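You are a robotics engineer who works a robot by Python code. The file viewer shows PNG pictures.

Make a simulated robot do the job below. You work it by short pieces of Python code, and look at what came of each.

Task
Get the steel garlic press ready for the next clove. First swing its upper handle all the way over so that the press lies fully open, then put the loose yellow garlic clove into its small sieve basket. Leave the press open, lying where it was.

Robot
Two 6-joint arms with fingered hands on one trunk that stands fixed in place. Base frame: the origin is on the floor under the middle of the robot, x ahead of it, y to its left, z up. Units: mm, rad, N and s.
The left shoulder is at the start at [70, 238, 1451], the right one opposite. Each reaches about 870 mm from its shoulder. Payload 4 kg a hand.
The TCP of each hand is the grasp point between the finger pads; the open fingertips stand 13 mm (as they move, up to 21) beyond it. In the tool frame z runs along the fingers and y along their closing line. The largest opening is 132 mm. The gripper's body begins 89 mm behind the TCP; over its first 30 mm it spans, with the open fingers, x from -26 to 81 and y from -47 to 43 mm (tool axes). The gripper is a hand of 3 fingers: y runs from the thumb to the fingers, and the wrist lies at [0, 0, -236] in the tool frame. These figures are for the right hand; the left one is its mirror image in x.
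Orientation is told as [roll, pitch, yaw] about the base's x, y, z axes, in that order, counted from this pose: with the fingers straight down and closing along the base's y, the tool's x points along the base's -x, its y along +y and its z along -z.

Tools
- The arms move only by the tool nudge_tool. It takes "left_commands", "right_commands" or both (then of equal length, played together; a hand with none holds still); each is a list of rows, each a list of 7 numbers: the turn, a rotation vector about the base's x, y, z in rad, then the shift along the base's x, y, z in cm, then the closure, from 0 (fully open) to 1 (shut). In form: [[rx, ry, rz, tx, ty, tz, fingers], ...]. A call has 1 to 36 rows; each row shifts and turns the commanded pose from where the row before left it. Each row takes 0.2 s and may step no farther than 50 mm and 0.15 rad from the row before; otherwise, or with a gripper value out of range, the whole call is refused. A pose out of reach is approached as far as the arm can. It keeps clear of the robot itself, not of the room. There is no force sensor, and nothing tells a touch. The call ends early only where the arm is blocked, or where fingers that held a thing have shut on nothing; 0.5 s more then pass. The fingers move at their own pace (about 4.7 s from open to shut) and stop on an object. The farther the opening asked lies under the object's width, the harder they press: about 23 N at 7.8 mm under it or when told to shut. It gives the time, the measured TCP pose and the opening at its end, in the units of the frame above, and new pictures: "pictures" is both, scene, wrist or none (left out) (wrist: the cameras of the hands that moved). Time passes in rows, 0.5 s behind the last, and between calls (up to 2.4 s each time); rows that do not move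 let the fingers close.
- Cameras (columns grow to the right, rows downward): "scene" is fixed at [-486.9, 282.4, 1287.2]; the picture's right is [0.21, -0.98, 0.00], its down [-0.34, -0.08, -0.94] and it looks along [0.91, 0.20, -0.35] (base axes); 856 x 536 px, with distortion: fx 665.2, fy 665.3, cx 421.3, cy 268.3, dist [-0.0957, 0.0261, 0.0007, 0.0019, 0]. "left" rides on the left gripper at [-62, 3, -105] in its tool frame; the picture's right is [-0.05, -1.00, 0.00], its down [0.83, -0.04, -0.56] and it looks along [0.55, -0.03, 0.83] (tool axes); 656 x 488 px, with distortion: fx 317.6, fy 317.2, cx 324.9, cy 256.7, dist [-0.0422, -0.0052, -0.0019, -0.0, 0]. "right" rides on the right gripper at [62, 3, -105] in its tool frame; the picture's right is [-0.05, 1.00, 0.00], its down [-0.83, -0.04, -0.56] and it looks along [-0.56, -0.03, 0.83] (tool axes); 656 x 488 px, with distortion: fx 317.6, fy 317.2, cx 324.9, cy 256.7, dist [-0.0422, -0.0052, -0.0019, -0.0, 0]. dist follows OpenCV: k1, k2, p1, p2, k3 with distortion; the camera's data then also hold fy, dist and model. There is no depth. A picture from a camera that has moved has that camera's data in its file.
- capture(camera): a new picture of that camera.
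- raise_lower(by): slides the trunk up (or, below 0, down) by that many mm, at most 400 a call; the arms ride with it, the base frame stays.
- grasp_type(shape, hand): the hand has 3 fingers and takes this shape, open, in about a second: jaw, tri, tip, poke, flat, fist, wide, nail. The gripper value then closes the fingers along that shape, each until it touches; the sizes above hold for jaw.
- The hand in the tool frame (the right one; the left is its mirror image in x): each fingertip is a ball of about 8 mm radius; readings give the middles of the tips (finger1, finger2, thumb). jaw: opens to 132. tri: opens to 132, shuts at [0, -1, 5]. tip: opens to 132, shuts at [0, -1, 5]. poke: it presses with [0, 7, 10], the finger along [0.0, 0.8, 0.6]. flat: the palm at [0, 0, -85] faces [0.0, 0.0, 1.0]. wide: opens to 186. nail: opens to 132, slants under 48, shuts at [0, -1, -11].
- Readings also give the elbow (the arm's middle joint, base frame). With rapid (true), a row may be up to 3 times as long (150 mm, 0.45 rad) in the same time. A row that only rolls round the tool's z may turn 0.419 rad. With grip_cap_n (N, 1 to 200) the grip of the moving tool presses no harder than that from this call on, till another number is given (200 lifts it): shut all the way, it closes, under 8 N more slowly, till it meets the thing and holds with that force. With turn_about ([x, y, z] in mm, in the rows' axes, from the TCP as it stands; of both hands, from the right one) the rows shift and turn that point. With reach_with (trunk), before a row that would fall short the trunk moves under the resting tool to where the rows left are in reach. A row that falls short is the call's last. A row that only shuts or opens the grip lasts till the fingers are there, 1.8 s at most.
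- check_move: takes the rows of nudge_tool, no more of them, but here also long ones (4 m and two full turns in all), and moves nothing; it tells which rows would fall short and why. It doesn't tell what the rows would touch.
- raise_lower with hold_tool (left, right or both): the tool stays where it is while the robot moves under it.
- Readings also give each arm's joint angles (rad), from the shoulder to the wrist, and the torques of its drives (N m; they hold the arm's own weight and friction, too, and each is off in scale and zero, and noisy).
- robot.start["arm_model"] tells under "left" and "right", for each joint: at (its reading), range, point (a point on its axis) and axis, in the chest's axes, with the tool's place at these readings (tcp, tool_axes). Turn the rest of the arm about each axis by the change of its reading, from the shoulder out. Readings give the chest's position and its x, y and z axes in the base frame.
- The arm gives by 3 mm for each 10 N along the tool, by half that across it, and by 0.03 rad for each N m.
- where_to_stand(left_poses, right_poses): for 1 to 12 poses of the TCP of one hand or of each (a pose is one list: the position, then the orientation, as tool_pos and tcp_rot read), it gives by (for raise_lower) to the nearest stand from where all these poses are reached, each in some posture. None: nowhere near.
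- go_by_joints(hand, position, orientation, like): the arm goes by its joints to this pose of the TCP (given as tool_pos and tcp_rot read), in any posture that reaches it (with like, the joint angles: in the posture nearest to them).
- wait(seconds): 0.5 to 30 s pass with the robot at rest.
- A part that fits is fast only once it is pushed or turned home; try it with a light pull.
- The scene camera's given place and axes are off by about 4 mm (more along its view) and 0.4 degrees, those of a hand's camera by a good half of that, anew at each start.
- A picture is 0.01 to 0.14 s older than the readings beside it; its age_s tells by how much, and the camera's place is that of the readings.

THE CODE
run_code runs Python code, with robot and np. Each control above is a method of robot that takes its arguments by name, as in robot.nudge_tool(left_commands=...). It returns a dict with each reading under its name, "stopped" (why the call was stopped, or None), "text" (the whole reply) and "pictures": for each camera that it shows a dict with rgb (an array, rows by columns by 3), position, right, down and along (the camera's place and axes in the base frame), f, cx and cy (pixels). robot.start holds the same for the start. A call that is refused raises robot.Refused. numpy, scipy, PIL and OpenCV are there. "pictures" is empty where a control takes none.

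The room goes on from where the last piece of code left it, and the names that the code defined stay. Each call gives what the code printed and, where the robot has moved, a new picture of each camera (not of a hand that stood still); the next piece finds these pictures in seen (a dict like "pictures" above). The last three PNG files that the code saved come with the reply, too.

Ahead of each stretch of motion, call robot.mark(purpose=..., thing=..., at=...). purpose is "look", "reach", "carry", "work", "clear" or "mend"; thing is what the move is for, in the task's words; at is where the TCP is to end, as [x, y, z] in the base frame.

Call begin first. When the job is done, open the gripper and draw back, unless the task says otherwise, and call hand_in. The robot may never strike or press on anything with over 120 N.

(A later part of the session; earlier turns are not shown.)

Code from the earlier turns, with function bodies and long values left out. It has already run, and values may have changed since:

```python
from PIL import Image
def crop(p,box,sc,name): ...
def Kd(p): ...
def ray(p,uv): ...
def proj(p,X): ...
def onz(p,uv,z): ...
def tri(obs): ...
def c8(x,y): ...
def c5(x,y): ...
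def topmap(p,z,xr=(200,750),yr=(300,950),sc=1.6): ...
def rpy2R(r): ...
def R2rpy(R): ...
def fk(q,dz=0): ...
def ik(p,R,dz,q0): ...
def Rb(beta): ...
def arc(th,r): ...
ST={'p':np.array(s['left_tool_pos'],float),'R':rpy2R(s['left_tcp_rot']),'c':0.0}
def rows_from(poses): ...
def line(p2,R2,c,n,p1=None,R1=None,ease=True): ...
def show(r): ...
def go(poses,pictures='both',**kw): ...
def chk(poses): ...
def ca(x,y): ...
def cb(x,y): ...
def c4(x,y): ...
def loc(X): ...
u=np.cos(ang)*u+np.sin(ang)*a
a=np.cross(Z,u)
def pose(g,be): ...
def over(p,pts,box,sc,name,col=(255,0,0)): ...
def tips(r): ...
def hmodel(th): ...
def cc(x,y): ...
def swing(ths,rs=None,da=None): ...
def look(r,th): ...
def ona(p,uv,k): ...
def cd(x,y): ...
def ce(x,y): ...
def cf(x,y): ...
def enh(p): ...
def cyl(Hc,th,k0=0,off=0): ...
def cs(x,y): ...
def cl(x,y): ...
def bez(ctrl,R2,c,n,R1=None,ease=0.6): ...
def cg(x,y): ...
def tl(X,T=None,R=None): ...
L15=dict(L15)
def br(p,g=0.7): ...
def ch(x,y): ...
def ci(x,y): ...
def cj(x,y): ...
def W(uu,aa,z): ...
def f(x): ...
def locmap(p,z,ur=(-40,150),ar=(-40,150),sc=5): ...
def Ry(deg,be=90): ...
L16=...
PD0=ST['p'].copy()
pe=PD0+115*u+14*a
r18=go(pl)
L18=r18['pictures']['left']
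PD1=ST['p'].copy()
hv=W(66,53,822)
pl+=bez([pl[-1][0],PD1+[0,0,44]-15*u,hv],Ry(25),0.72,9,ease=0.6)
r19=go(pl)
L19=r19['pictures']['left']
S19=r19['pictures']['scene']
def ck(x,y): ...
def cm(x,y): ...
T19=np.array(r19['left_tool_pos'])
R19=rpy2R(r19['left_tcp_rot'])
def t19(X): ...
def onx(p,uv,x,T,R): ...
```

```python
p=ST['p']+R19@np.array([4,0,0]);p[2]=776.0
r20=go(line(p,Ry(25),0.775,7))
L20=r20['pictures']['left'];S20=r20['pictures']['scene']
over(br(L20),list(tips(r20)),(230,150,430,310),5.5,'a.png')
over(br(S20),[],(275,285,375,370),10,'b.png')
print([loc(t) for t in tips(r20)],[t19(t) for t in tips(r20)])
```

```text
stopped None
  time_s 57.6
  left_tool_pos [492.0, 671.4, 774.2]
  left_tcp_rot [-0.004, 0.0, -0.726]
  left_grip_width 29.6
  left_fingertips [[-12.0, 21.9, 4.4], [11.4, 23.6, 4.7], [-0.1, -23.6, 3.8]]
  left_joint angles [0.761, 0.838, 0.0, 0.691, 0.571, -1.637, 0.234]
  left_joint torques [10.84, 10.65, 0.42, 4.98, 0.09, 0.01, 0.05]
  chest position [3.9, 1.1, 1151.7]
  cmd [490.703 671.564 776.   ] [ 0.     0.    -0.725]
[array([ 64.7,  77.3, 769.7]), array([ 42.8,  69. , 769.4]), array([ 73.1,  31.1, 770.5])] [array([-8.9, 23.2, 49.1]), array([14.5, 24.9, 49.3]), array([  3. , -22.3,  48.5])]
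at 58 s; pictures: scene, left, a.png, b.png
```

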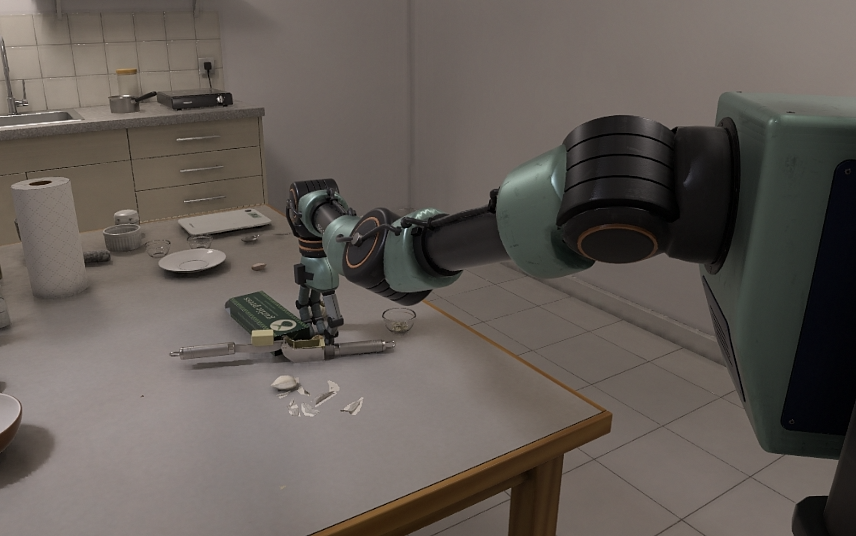

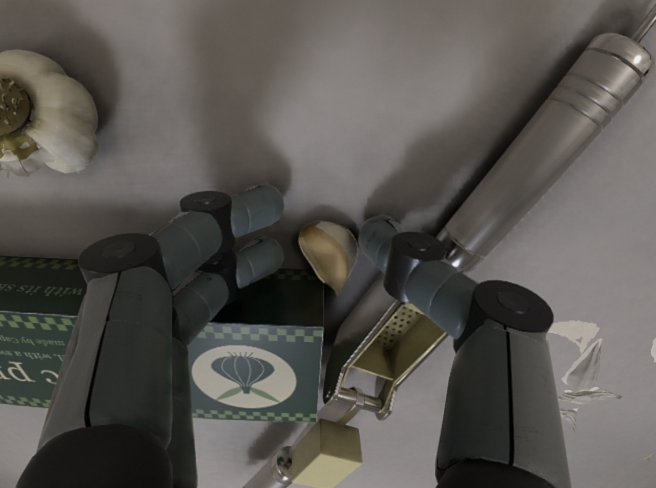

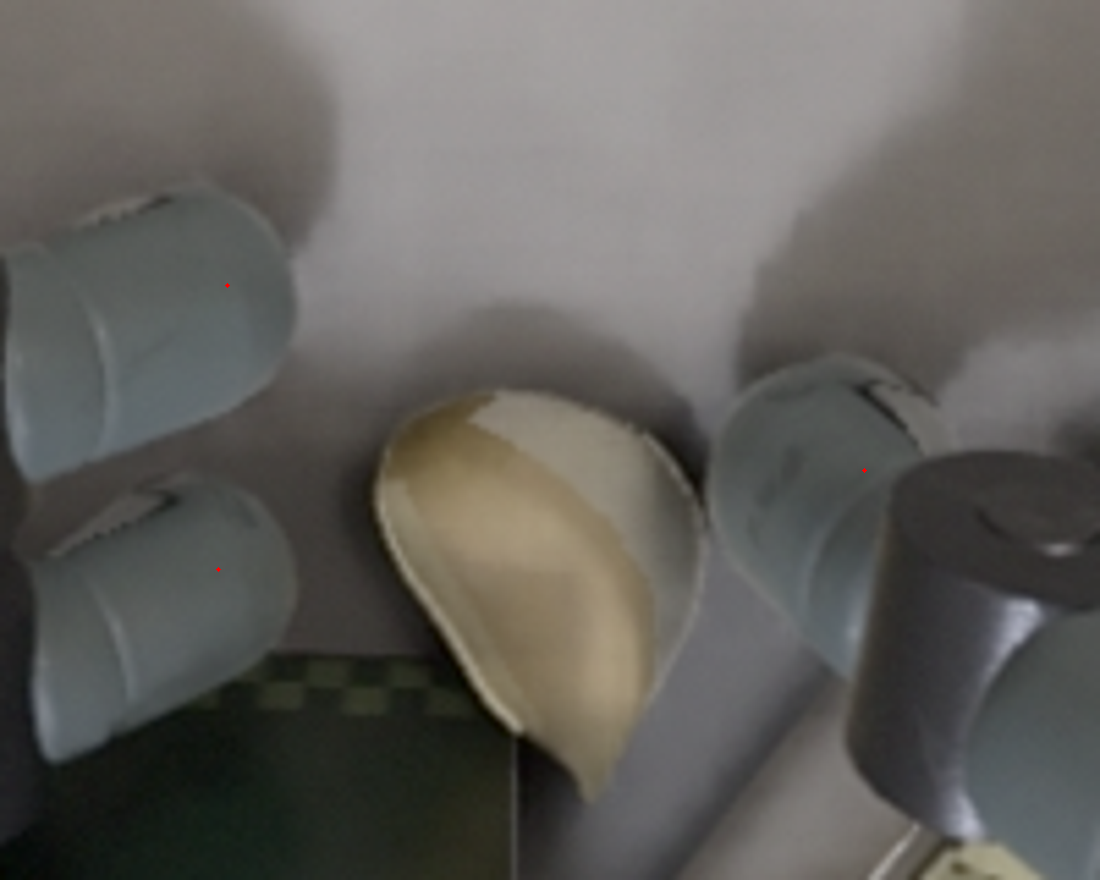

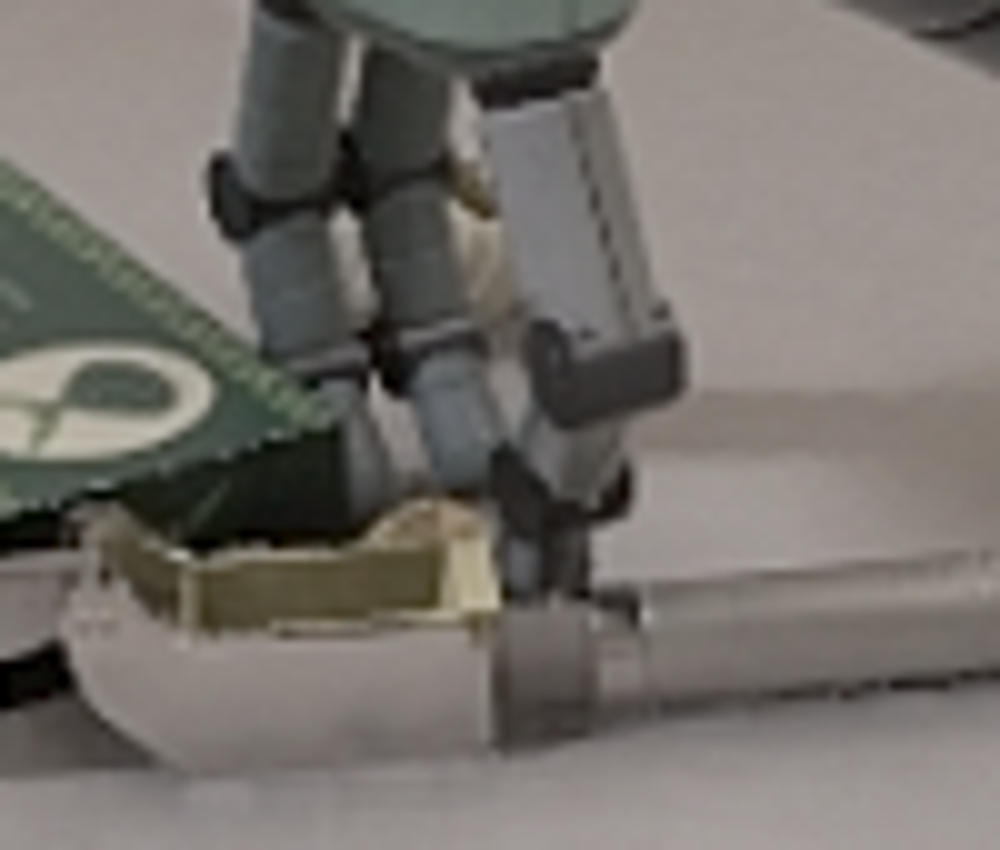

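```python
p=ST['p']+R19@np.array([2.2,-1.2,0.8])
r21=go([(p,Ry(25),0.80),(p,Ry(25),0.905)],grip_cap_n=2.5)
L21=r21['pictures']['left'];S21=r21['pictures']['scene']
over(br(L21),list(tips(r21)),(230,150,430,310),5.5,'a.png')
print([loc(t) for t in tips(r21)],[t19(t) for t in tips(r21)])
```

```text
stopped None
  time_s 58.4
  left_tool_pos [491.3, 672.8, 774.1]
  left_tcp_rot [-0.004, 0.0, -0.726]
  left_grip_width 26.2
  left_fingertips [[-11.9, 21.1, 4.8], [11.9, 21.0, 5.0], [0.3, -20.7, 3.8]]
  left_joint angles [0.754, 0.843, 0.0, 0.695, 0.578, -1.637, 0.232]
  left_joint torques [10.66, 9.77, 0.49, 5.07, 0.08, -0.18, 0.12]
  chest position [4.0, 1.2, 1151.7]
  cmd [488.258 672.123 775.205] [ 0.     0.    -0.725]
[array([ 63.4,  76.5, 769.2]), array([ 41.8,  66.4, 769. ]), array([ 69.9,  33.4, 770.4])] [array([-7.3, 23. , 49.6]), array([16.5, 22.9, 49.7]), array([  4.9, -18.8,  48.6])]
at 59 s; pictures: scene, left, a.png
```

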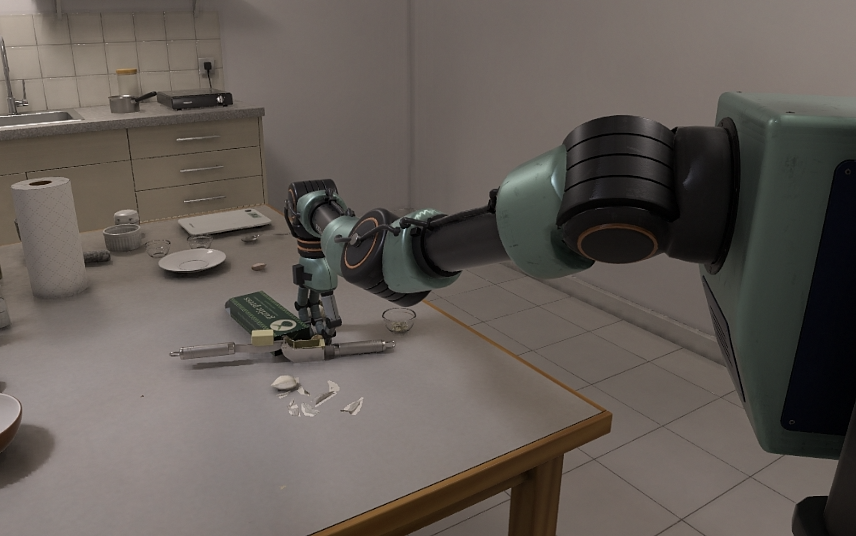

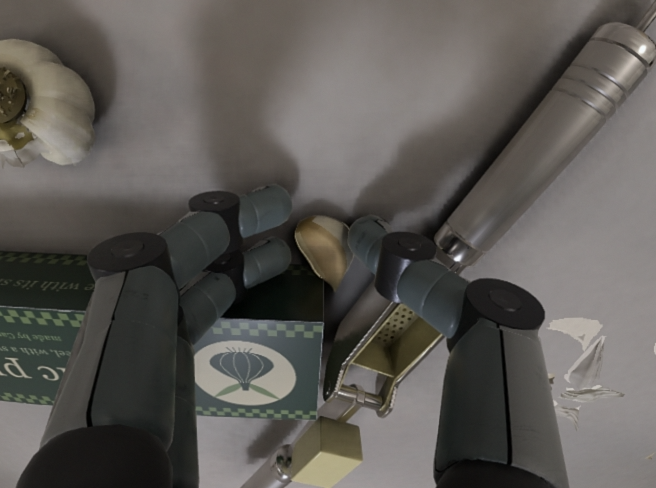

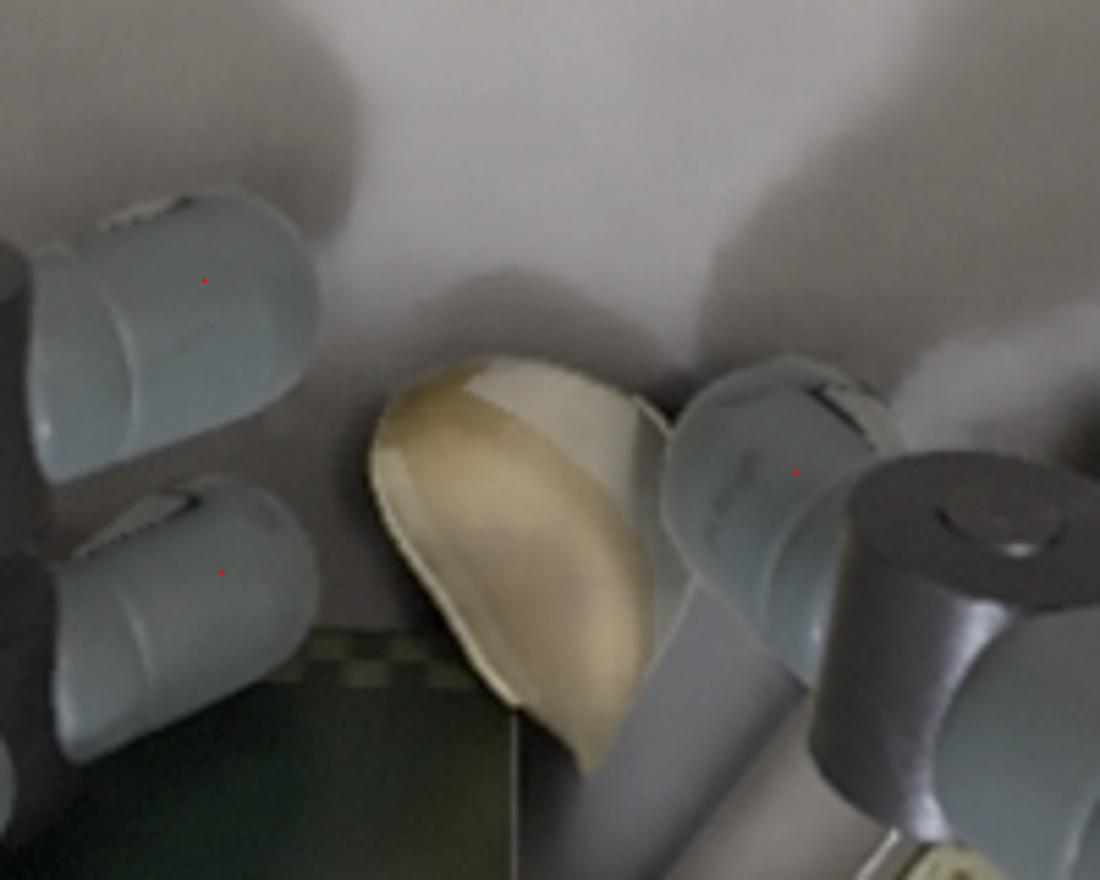

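```python
r22=go([(ST['p'],Ry(25),0.905)]*4)
L22=r22['pictures']['left'];S22=r22['pictures']['scene']
over(br(L22),list(tips(r22)),(230,150,430,310),5.5,'a.png')
print([loc(t) for t in tips(r22)],[t19(t) for t in tips(r22)])
```

```text
stopped None
  time_s 61.0
  left_tool_pos [491.2, 672.5, 773.9]
  left_tcp_rot [-0.006, 0.0, -0.726]
  left_grip_width 15.9
  left_fingertips [[-12.1, 14.9, 5.0], [12.9, 16.7, 4.7], [-0.2, -14.3, 3.8]]
  left_joint angles [0.756, 0.841, 0.0, 0.693, 0.576, -1.637, 0.232]
  left_joint torques [11.79, 10.03, 0.34, 4.94, -0.03, 0.08, 0.06]
  chest position [4.0, 1.2, 1151.7]
  cmd [488.258 672.123 775.205] [ 0.     0.    -0.725]
[array([ 66.4,  70.7, 768.8]), array([ 43. ,  61.8, 769.1]), array([ 67.9,  39.2, 770.2])] [array([-7.7, 16.5, 50. ]), array([17.3, 18.3, 49.7]), array([  4.2, -12.7,  48.8])]
at 61 s; pictures: scene, left, a.png
```

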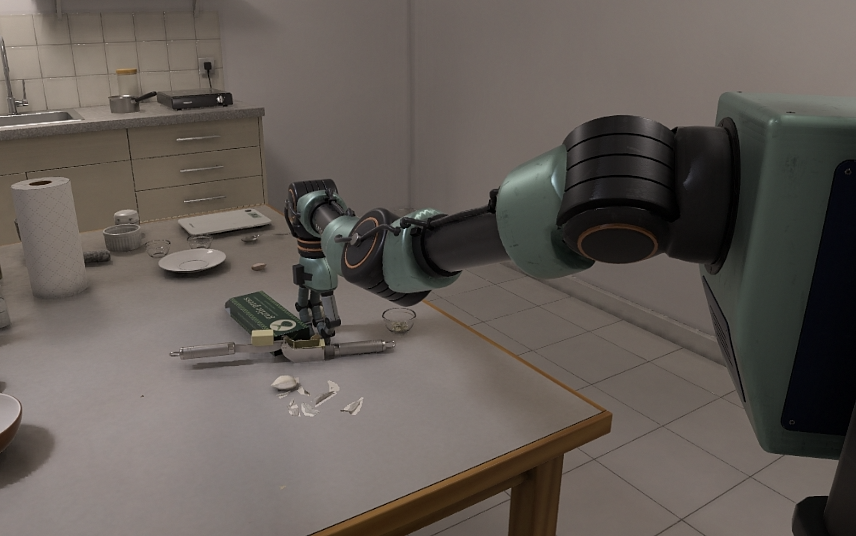

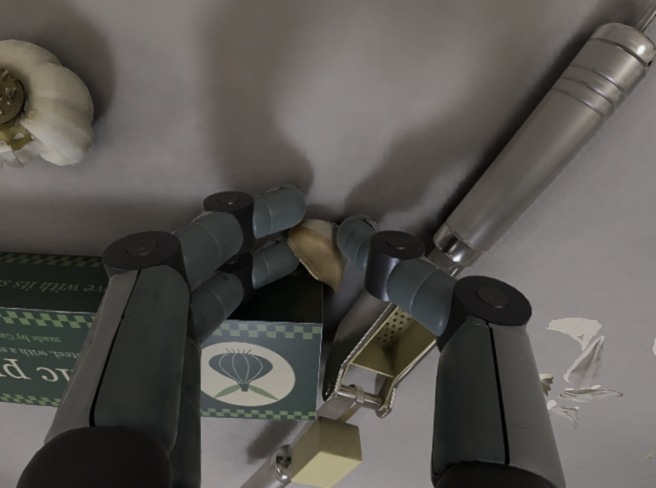

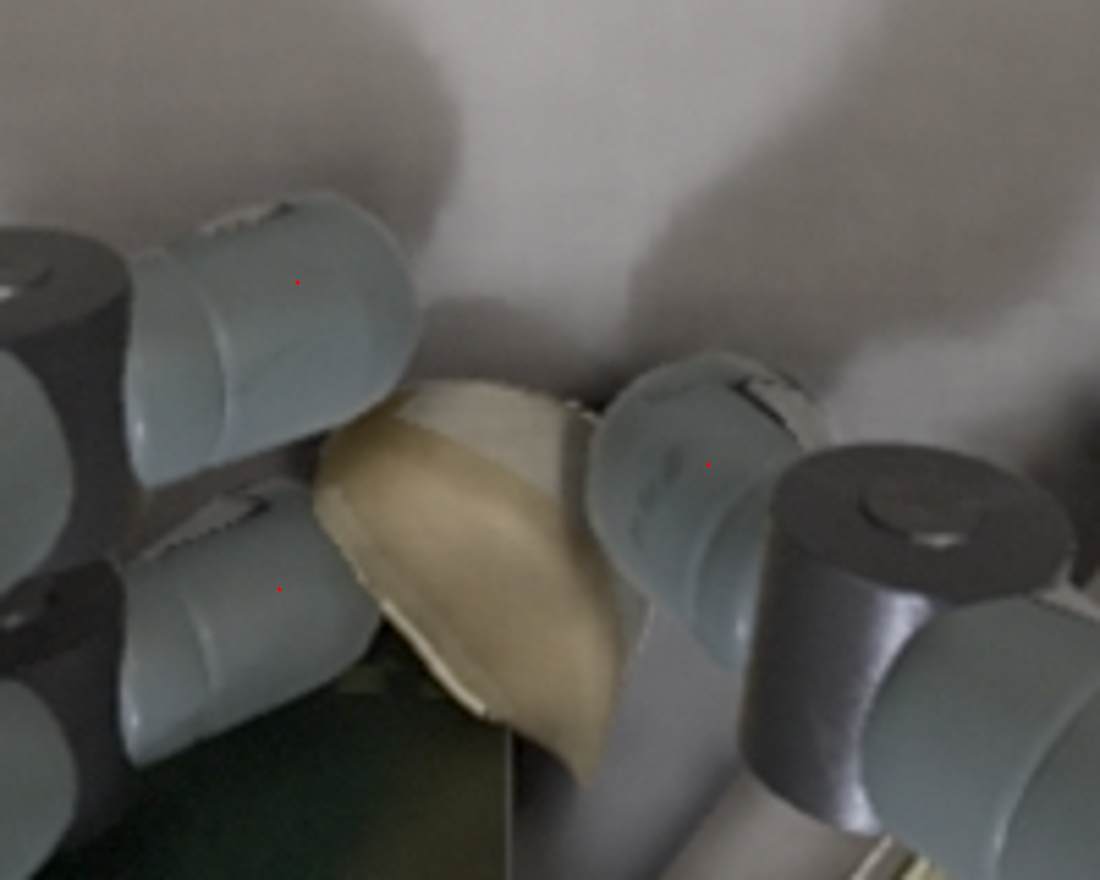

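```python
p=ST['p']+R19@np.array([-50,0,0])+[0,0,0.6]
robot.mark(purpose='mend',thing='dropped yellow garlic clove, drawn out of the gap',at=[float(x) for x in p])
r23=go(line(p,Ry(25),0.905,9))
L23=r23['pictures']['left'];S23=r23['pictures']['scene']
over(br(L23),list(tips(r23)),(230,150,430,310),5.5,'a.png')
over(br(S23),[],(290,285,390,370),10,'b.png')
print([loc(t) for t in tips(r23)])
```

```text
stopped None
  time_s 63.2
  left_tool_pos [526.6, 638.1, 774.1]
  left_tcp_rot [-0.006, 0.0, -0.726]
  left_grip_width 12.3
  left_fingertips [[-12.2, 12.7, 4.3], [11.8, 14.0, 5.5], [-0.2, -14.3, 3.8]]
  left_joint angles [0.85, 0.745, 0.0, 0.648, 0.468, -1.639, 0.272]
  left_joint torques [13.03, 8.86, 0.67, 5.39, 0.01, -0.13, 0.1]
  chest position [4.3, 1.1, 1151.7]
  cmd [525.65  638.929 775.855] [ 0.     0.    -0.725]
[array([113.1,  87.6, 769.7]), array([ 90.8,  78.6, 768.5]), array([113.6,  58. , 770.4])]
at 63 s; pictures: scene, left, a.png, b.png
```

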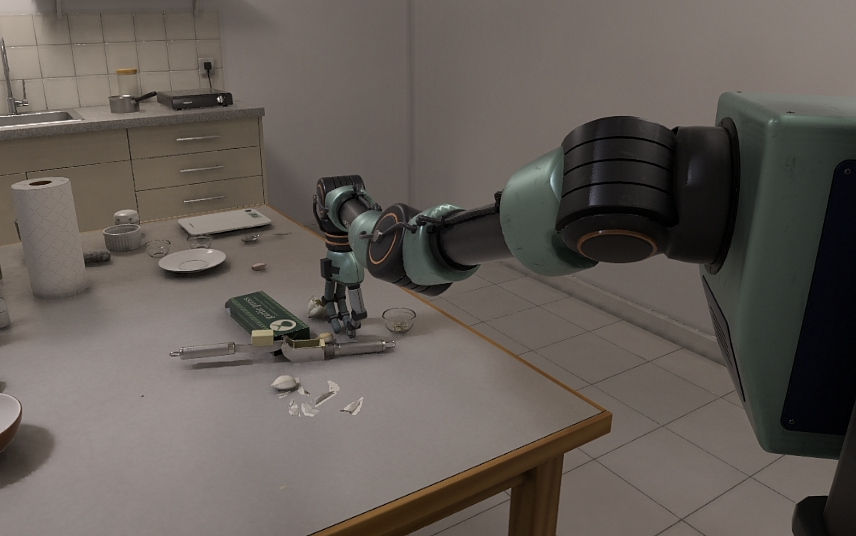

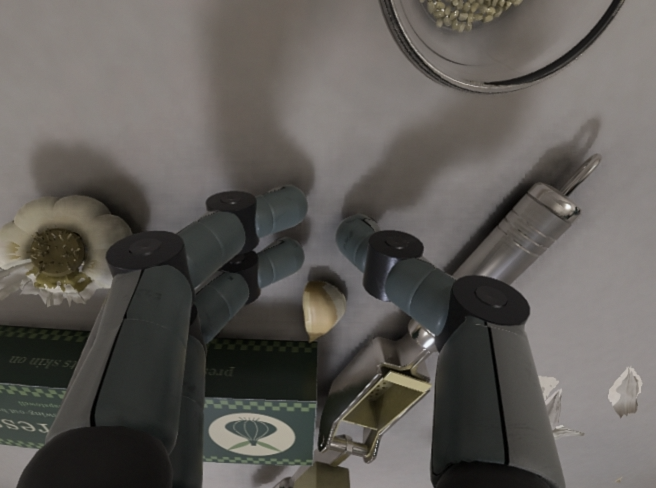

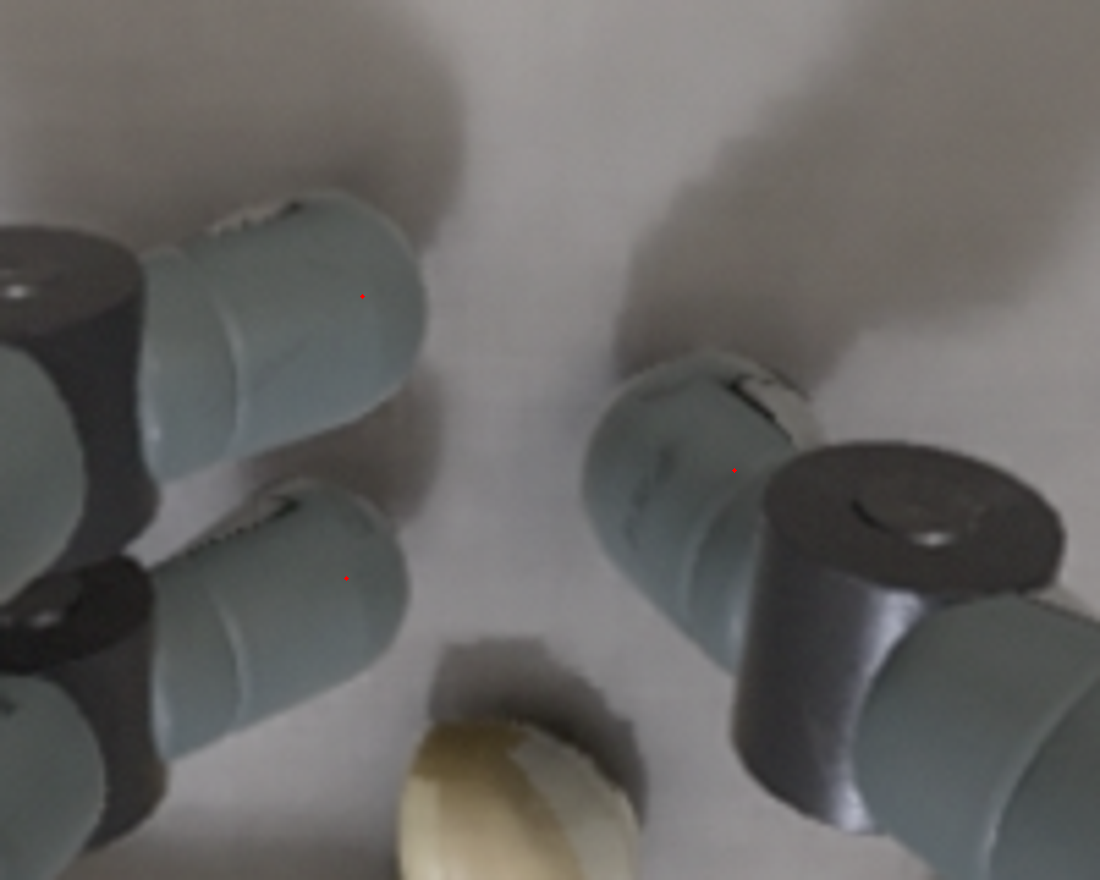

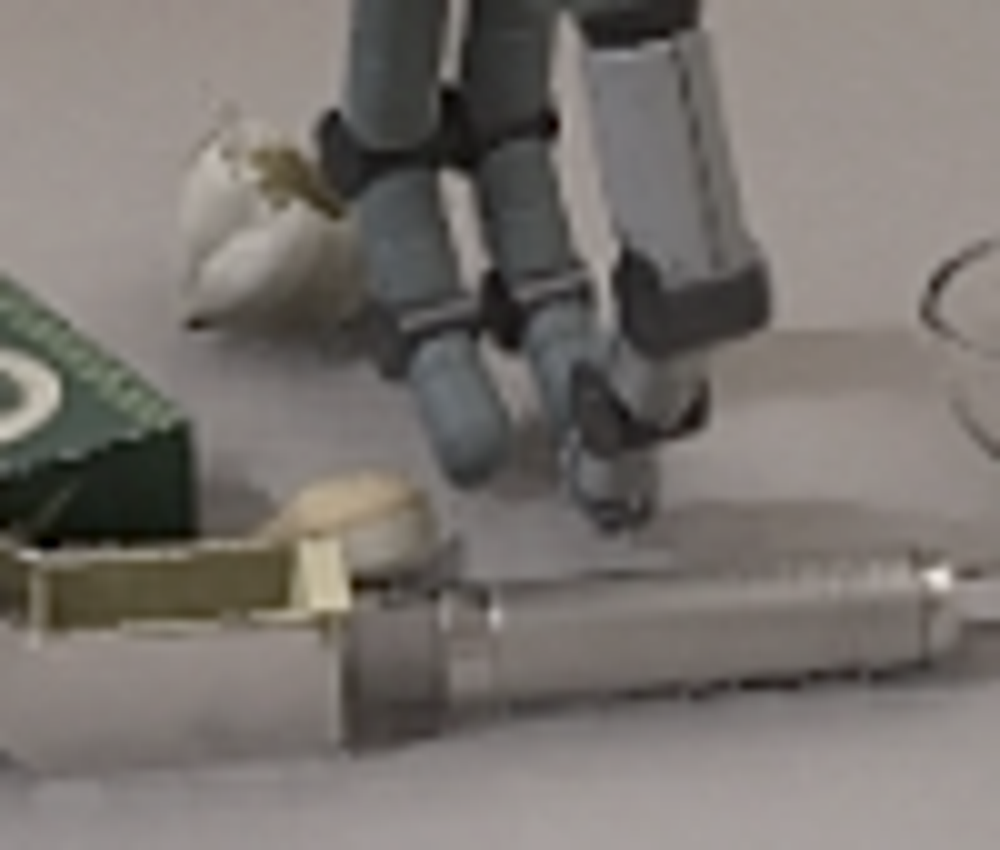

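```python
ims=[robot.capture(camera='left')['pictures']['left']['rgb'].astype(float) for i in range(4)]
L23=dict(L23);L23['rgb']=np.mean(ims,0)
over(br(L23),[],(285,265,365,350),11,'a.png')
Image.fromarray(locmap(br(L23),768,(0,200),(-20,180),5)).save('b.png')
ims=[robot.capture(camera='scene')['pictures']['scene']['rgb'].astype(float) for i in range(4)]
S23=dict(S23);S23['rgb']=np.mean(ims,0)
over(br(S23),[],(305,322,345,352),25,'c.png')
```

```text
at 63 s; pictures: a.png, b.png, c.png
```

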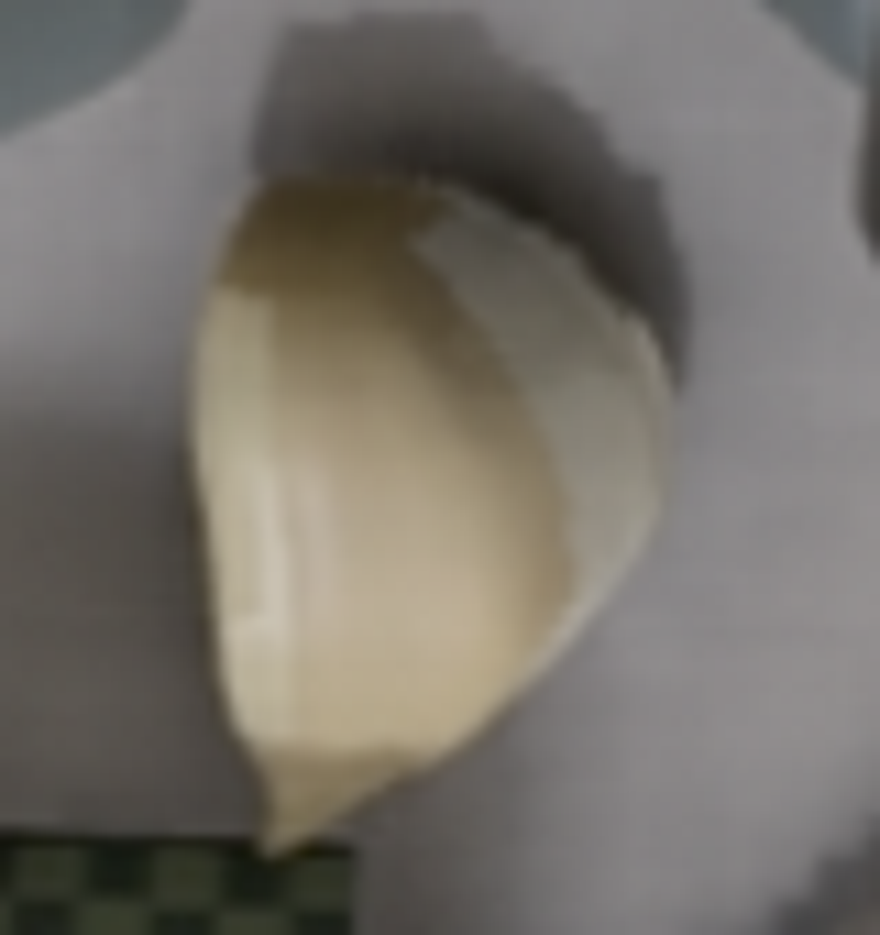

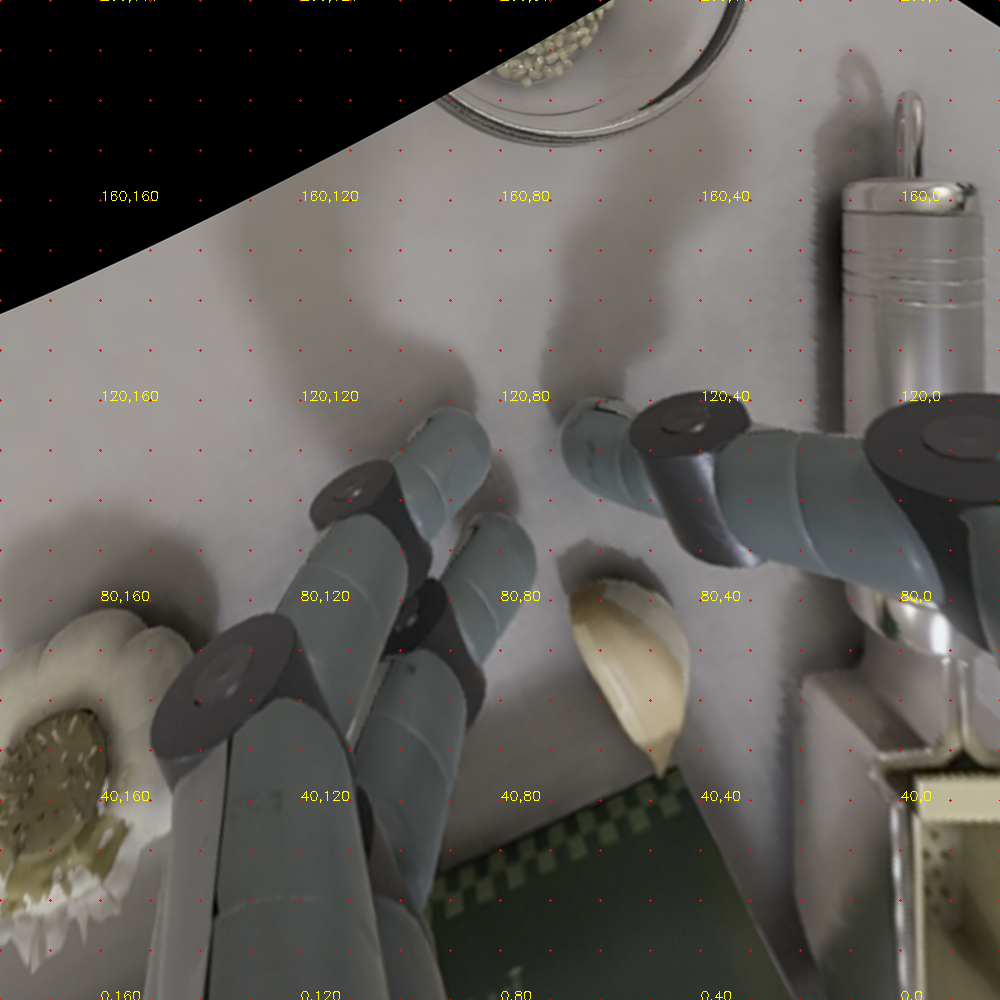

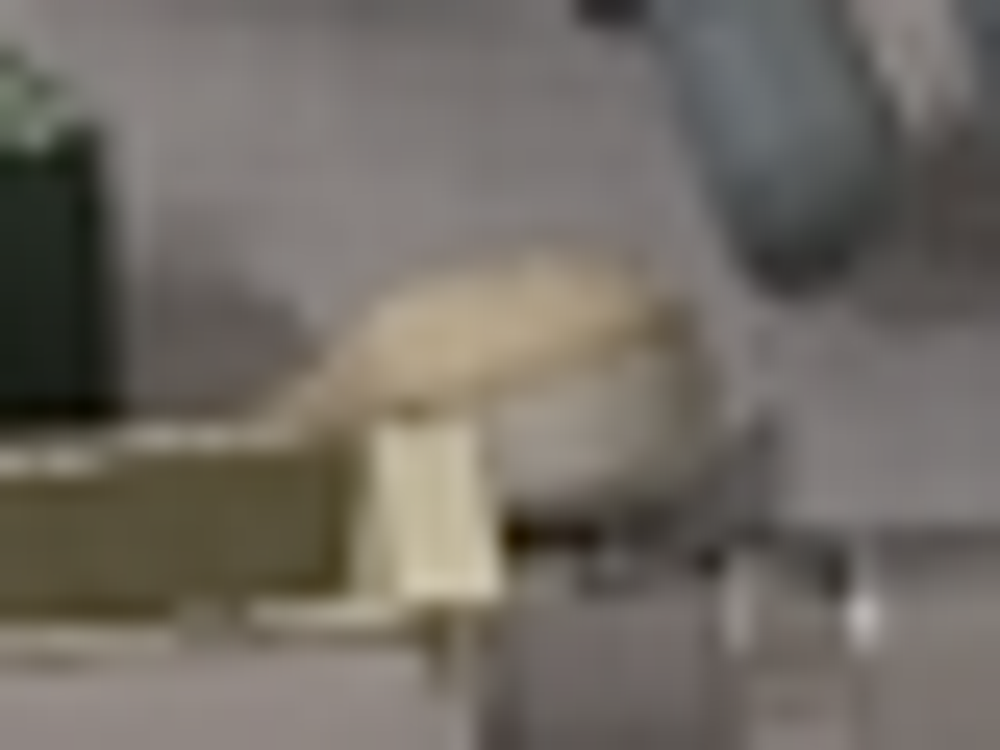

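```python
def cn(x,y): return (285+x/11-0.5,265+y/11-0.5)
T23=np.array(r23['left_tool_pos']);R23=rpy2R(r23['left_tcp_rot'])
def t23(X): return tl(X,T23,R23)
for n,q,z in [('tip',(270,858),768),('ridge',(222,680),773),('ridge1',(208,540),773),('ridge2',(192,400),772),('butt ridge',(212,290),769),('butt low',(330,178),763),('white corner',(412,240),766.7),('apex',(673,430),764),('b1',(640,325),764),('b2',(640,545),764.5),('E',(572,540),771),('box',(352,840),760)]:
    X=onz(L23,cn(*q),z);print(n,loc(X),t23(X))
```

```text
tip [ 44.4  47.9 768. ] [66.8  5.7  6.1]
ridge [ 59.   57.2 773. ] [49.7  8.   1.1]
ridge1 [ 66.2  61.4 773. ] [41.3  8.7  1. ]
ridge2 [ 72.1  65.  772. ] [34.4  9.5  2. ]
butt ridge [ 75.5  65.9 769. ] [31.   8.9  5. ]
butt low [ 78.8  62.3 763. ] [29.6  4.3 11.1]
white corner [ 80.   59.  766.7] [29.8  0.7  7.4]
apex [ 73.8  42.6 764. ] [ 42.3 -11.5  10.2]
b1 [ 78.5  47.  764. ] [36.3 -9.5 10.2]
b2 [ 67.5  40.7 764.5] [ 48.9 -10.5   9.7]
E [ 71.7  46.8 771. ] [42.5 -6.8  3.1]
box [ 39.2  41.  760. ] [74.4  1.7 14.1]
at 63 s; pictures: none, as the robot has not moved
```

```python
p=ST['p']+R23@np.array([45.3,-2.0,0]);p[2]=775.3
robot.mark(purpose='mend',thing='dropped yellow garlic clove',at=[float(x) for x in p])
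p0=ST['p']+[0,0,2]+R23@np.array([0,-1,0])
pl=[(p0,Ry(25),0.755),(p0+[0,0,1]+R23@np.array([1,-0.5,0]),Ry(25),0.755)]
pl+=bez([pl[-1][0],(p0+p)/2+[0,0,8],p],Ry(30),0.755,8,R1=Ry(25))
r24=go(pl)
L24=r24['pictures']['left'];S24=r24['pictures']['scene']
over(br(L24),list(tips(r24)),(230,150,430,310),5.5,'a.png')
print([t23(t) for t in tips(r24)])
```

```text
stopped None
  time_s 65.6
  left_tool_pos [490.9, 666.7, 773.9]
  left_tcp_rot [-0.005, -0.001, -0.643]
  left_grip_width 33.1
  left_fingertips [[-11.8, 23.8, 4.9], [12.1, 23.5, 5.2], [-0.4, -24.7, 3.7]]
  left_joint angles [0.74, 0.841, 0.0, 0.721, 0.588, -1.646, 0.333]
  left_joint torques [11.68, 10.11, 0.41, 4.83, -0.03, 0.05, 0.04]
  chest position [2.3, 1.0, 1152.1]
  cmd [490.445 667.507 775.3  ] [ 0.     0.    -0.638]
[array([35.9, 22.4,  5.1]), array([59.7, 20.1,  5.4]), array([ 43.2, -26.9,   3.9])]
at 66 s; pictures: scene, left, a.png
```

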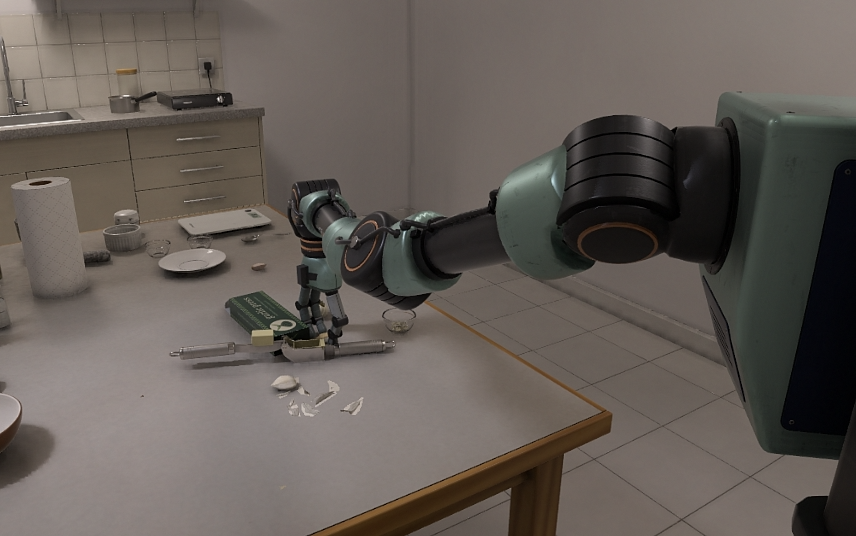

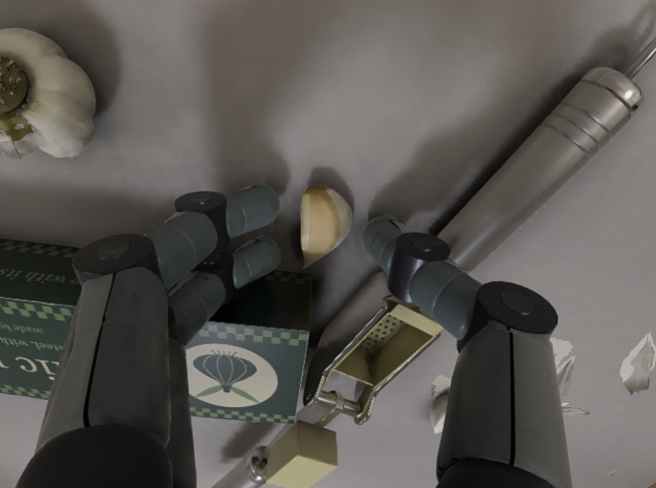

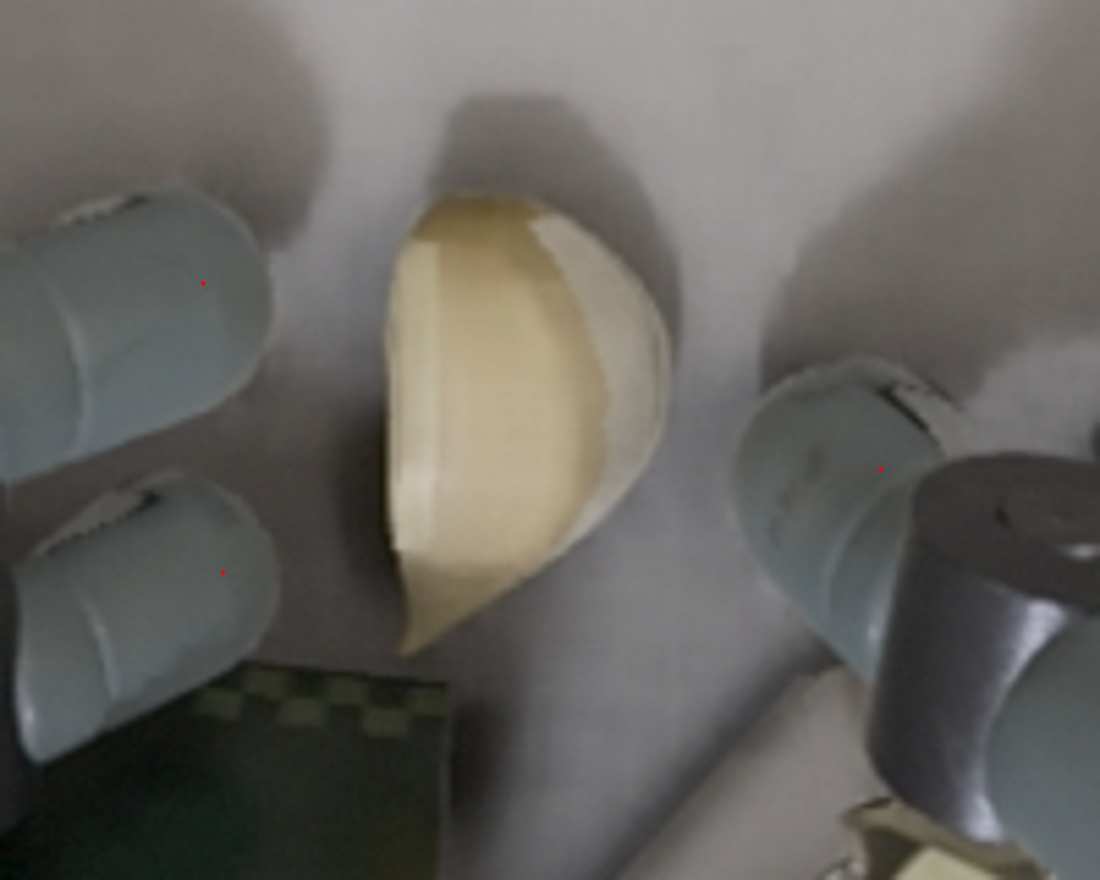

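```python
p=ST['p']+rpy2R(r24['left_tcp_rot'])@np.array([-0.7,-0.8,0.5])
r25=go([(p,Ry(30),0.80),(p,Ry(30),1.0),(p,Ry(30),1.0),(p,Ry(30),1.0)],grip_cap_n=2.5)
L25=r25['pictures']['left']
over(br(L25),list(tips(r25)),(230,150,430,310),5.5,'a.png')
```

```text
stopped None
  time_s 69.0
  left_tool_pos [491.7, 666.2, 775.3]
  left_tcp_rot [-0.007, -0.001, -0.643]
  left_grip_width 16.1
  left_fingertips [[-12.4, 16.0, 4.7], [12.0, 15.7, 5.5], [0.4, -16.4, 4.0]]
  left_joint angles [0.733, 0.841, 0.0, 0.73, 0.593, -1.649, 0.339]
  left_joint torques [11.7, 10.72, 0.53, 4.82, 0.01, 0.06, 0.06]
  chest position [2.4, 0.9, 1152.1]
  cmd [490.525 666.445 774.805] [ 0.     0.    -0.638]
at 69 s; pictures: scene, left, a.png
```

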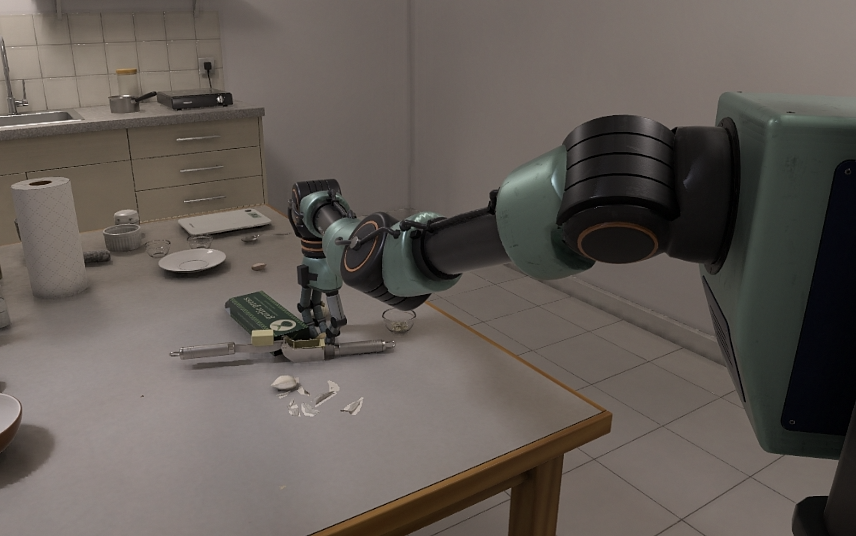

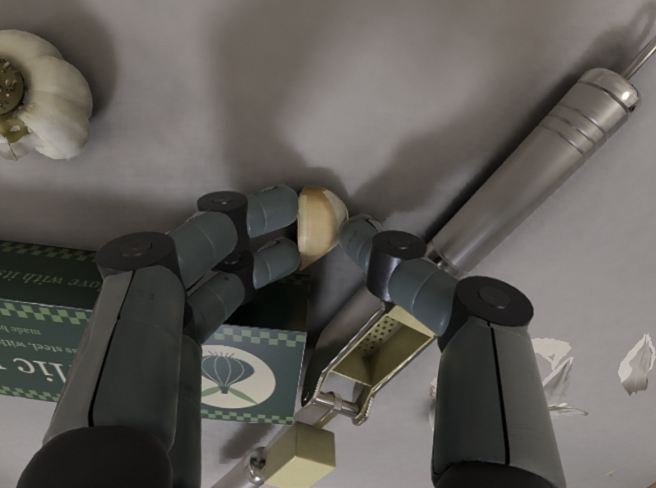

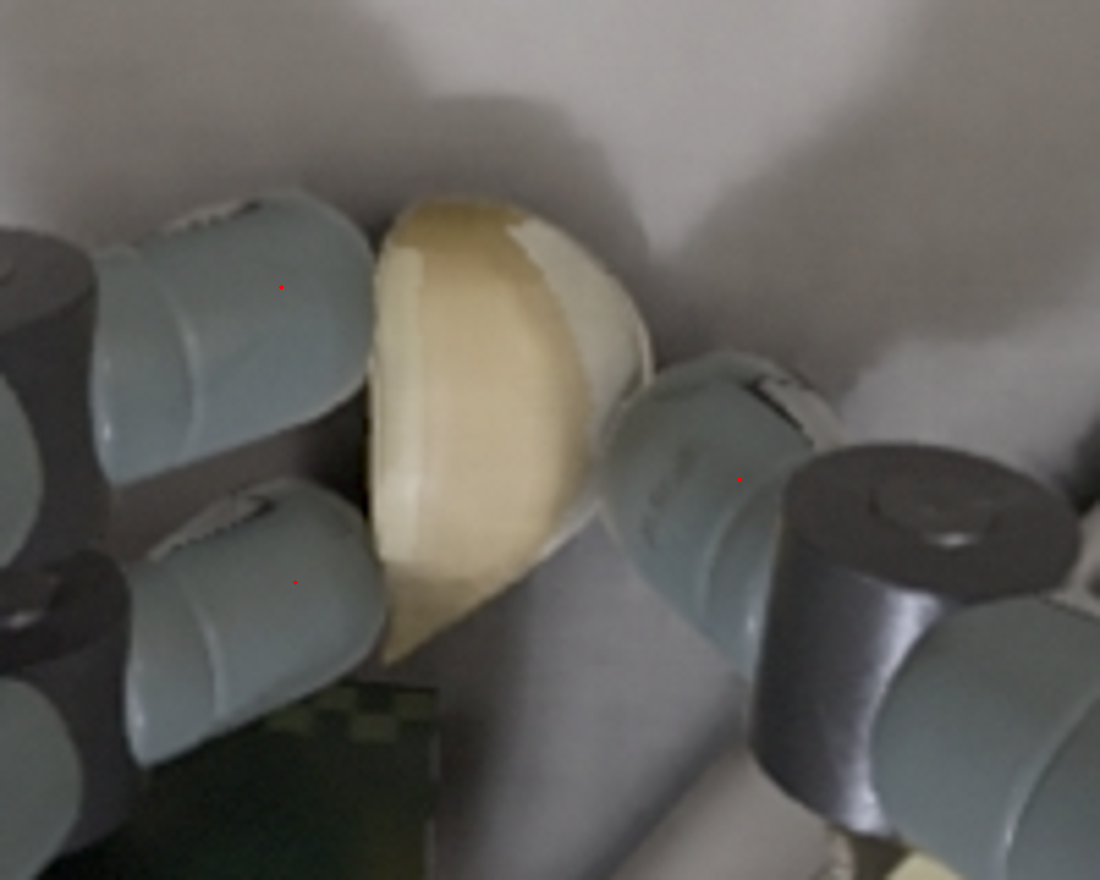

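```python
robot.mark(purpose='carry',thing='yellow garlic clove',at=[float(x) for x in W(37,0,799)])
r26=go([(ST['p']+[0,0,d],ST['R'],1.0) for d in (2,5,9)])
L26=r26['pictures']['left'];S26=r26['pictures']['scene']
over(br(L26),list(tips(r26)),(230,150,430,310),5.5,'a.png')
over(br(S26),[],(280,285,380,370),10,'b.png')
```

```text
stopped None
  time_s 70.1
  left_tool_pos [491.5, 667.0, 782.0]
  left_tcp_rot [-0.007, -0.001, -0.643]
  left_grip_width 15.5
  left_fingertips [[-11.7, 14.4, 5.6], [12.2, 13.5, 5.3], [0.5, -15.6, 3.2]]
  left_joint angles [0.737, 0.848, 0.0, 0.747, 0.597, -1.669, 0.342]
  left_joint torques [12.11, 10.3, 0.46, 4.95, -0.05, -0.06, 0.03]
  chest position [2.5, 1.2, 1152.1]
  cmd [490.525 666.445 783.805] [ 0.     0.    -0.638]
at 70 s; pictures: scene, left, a.png, b.png
```

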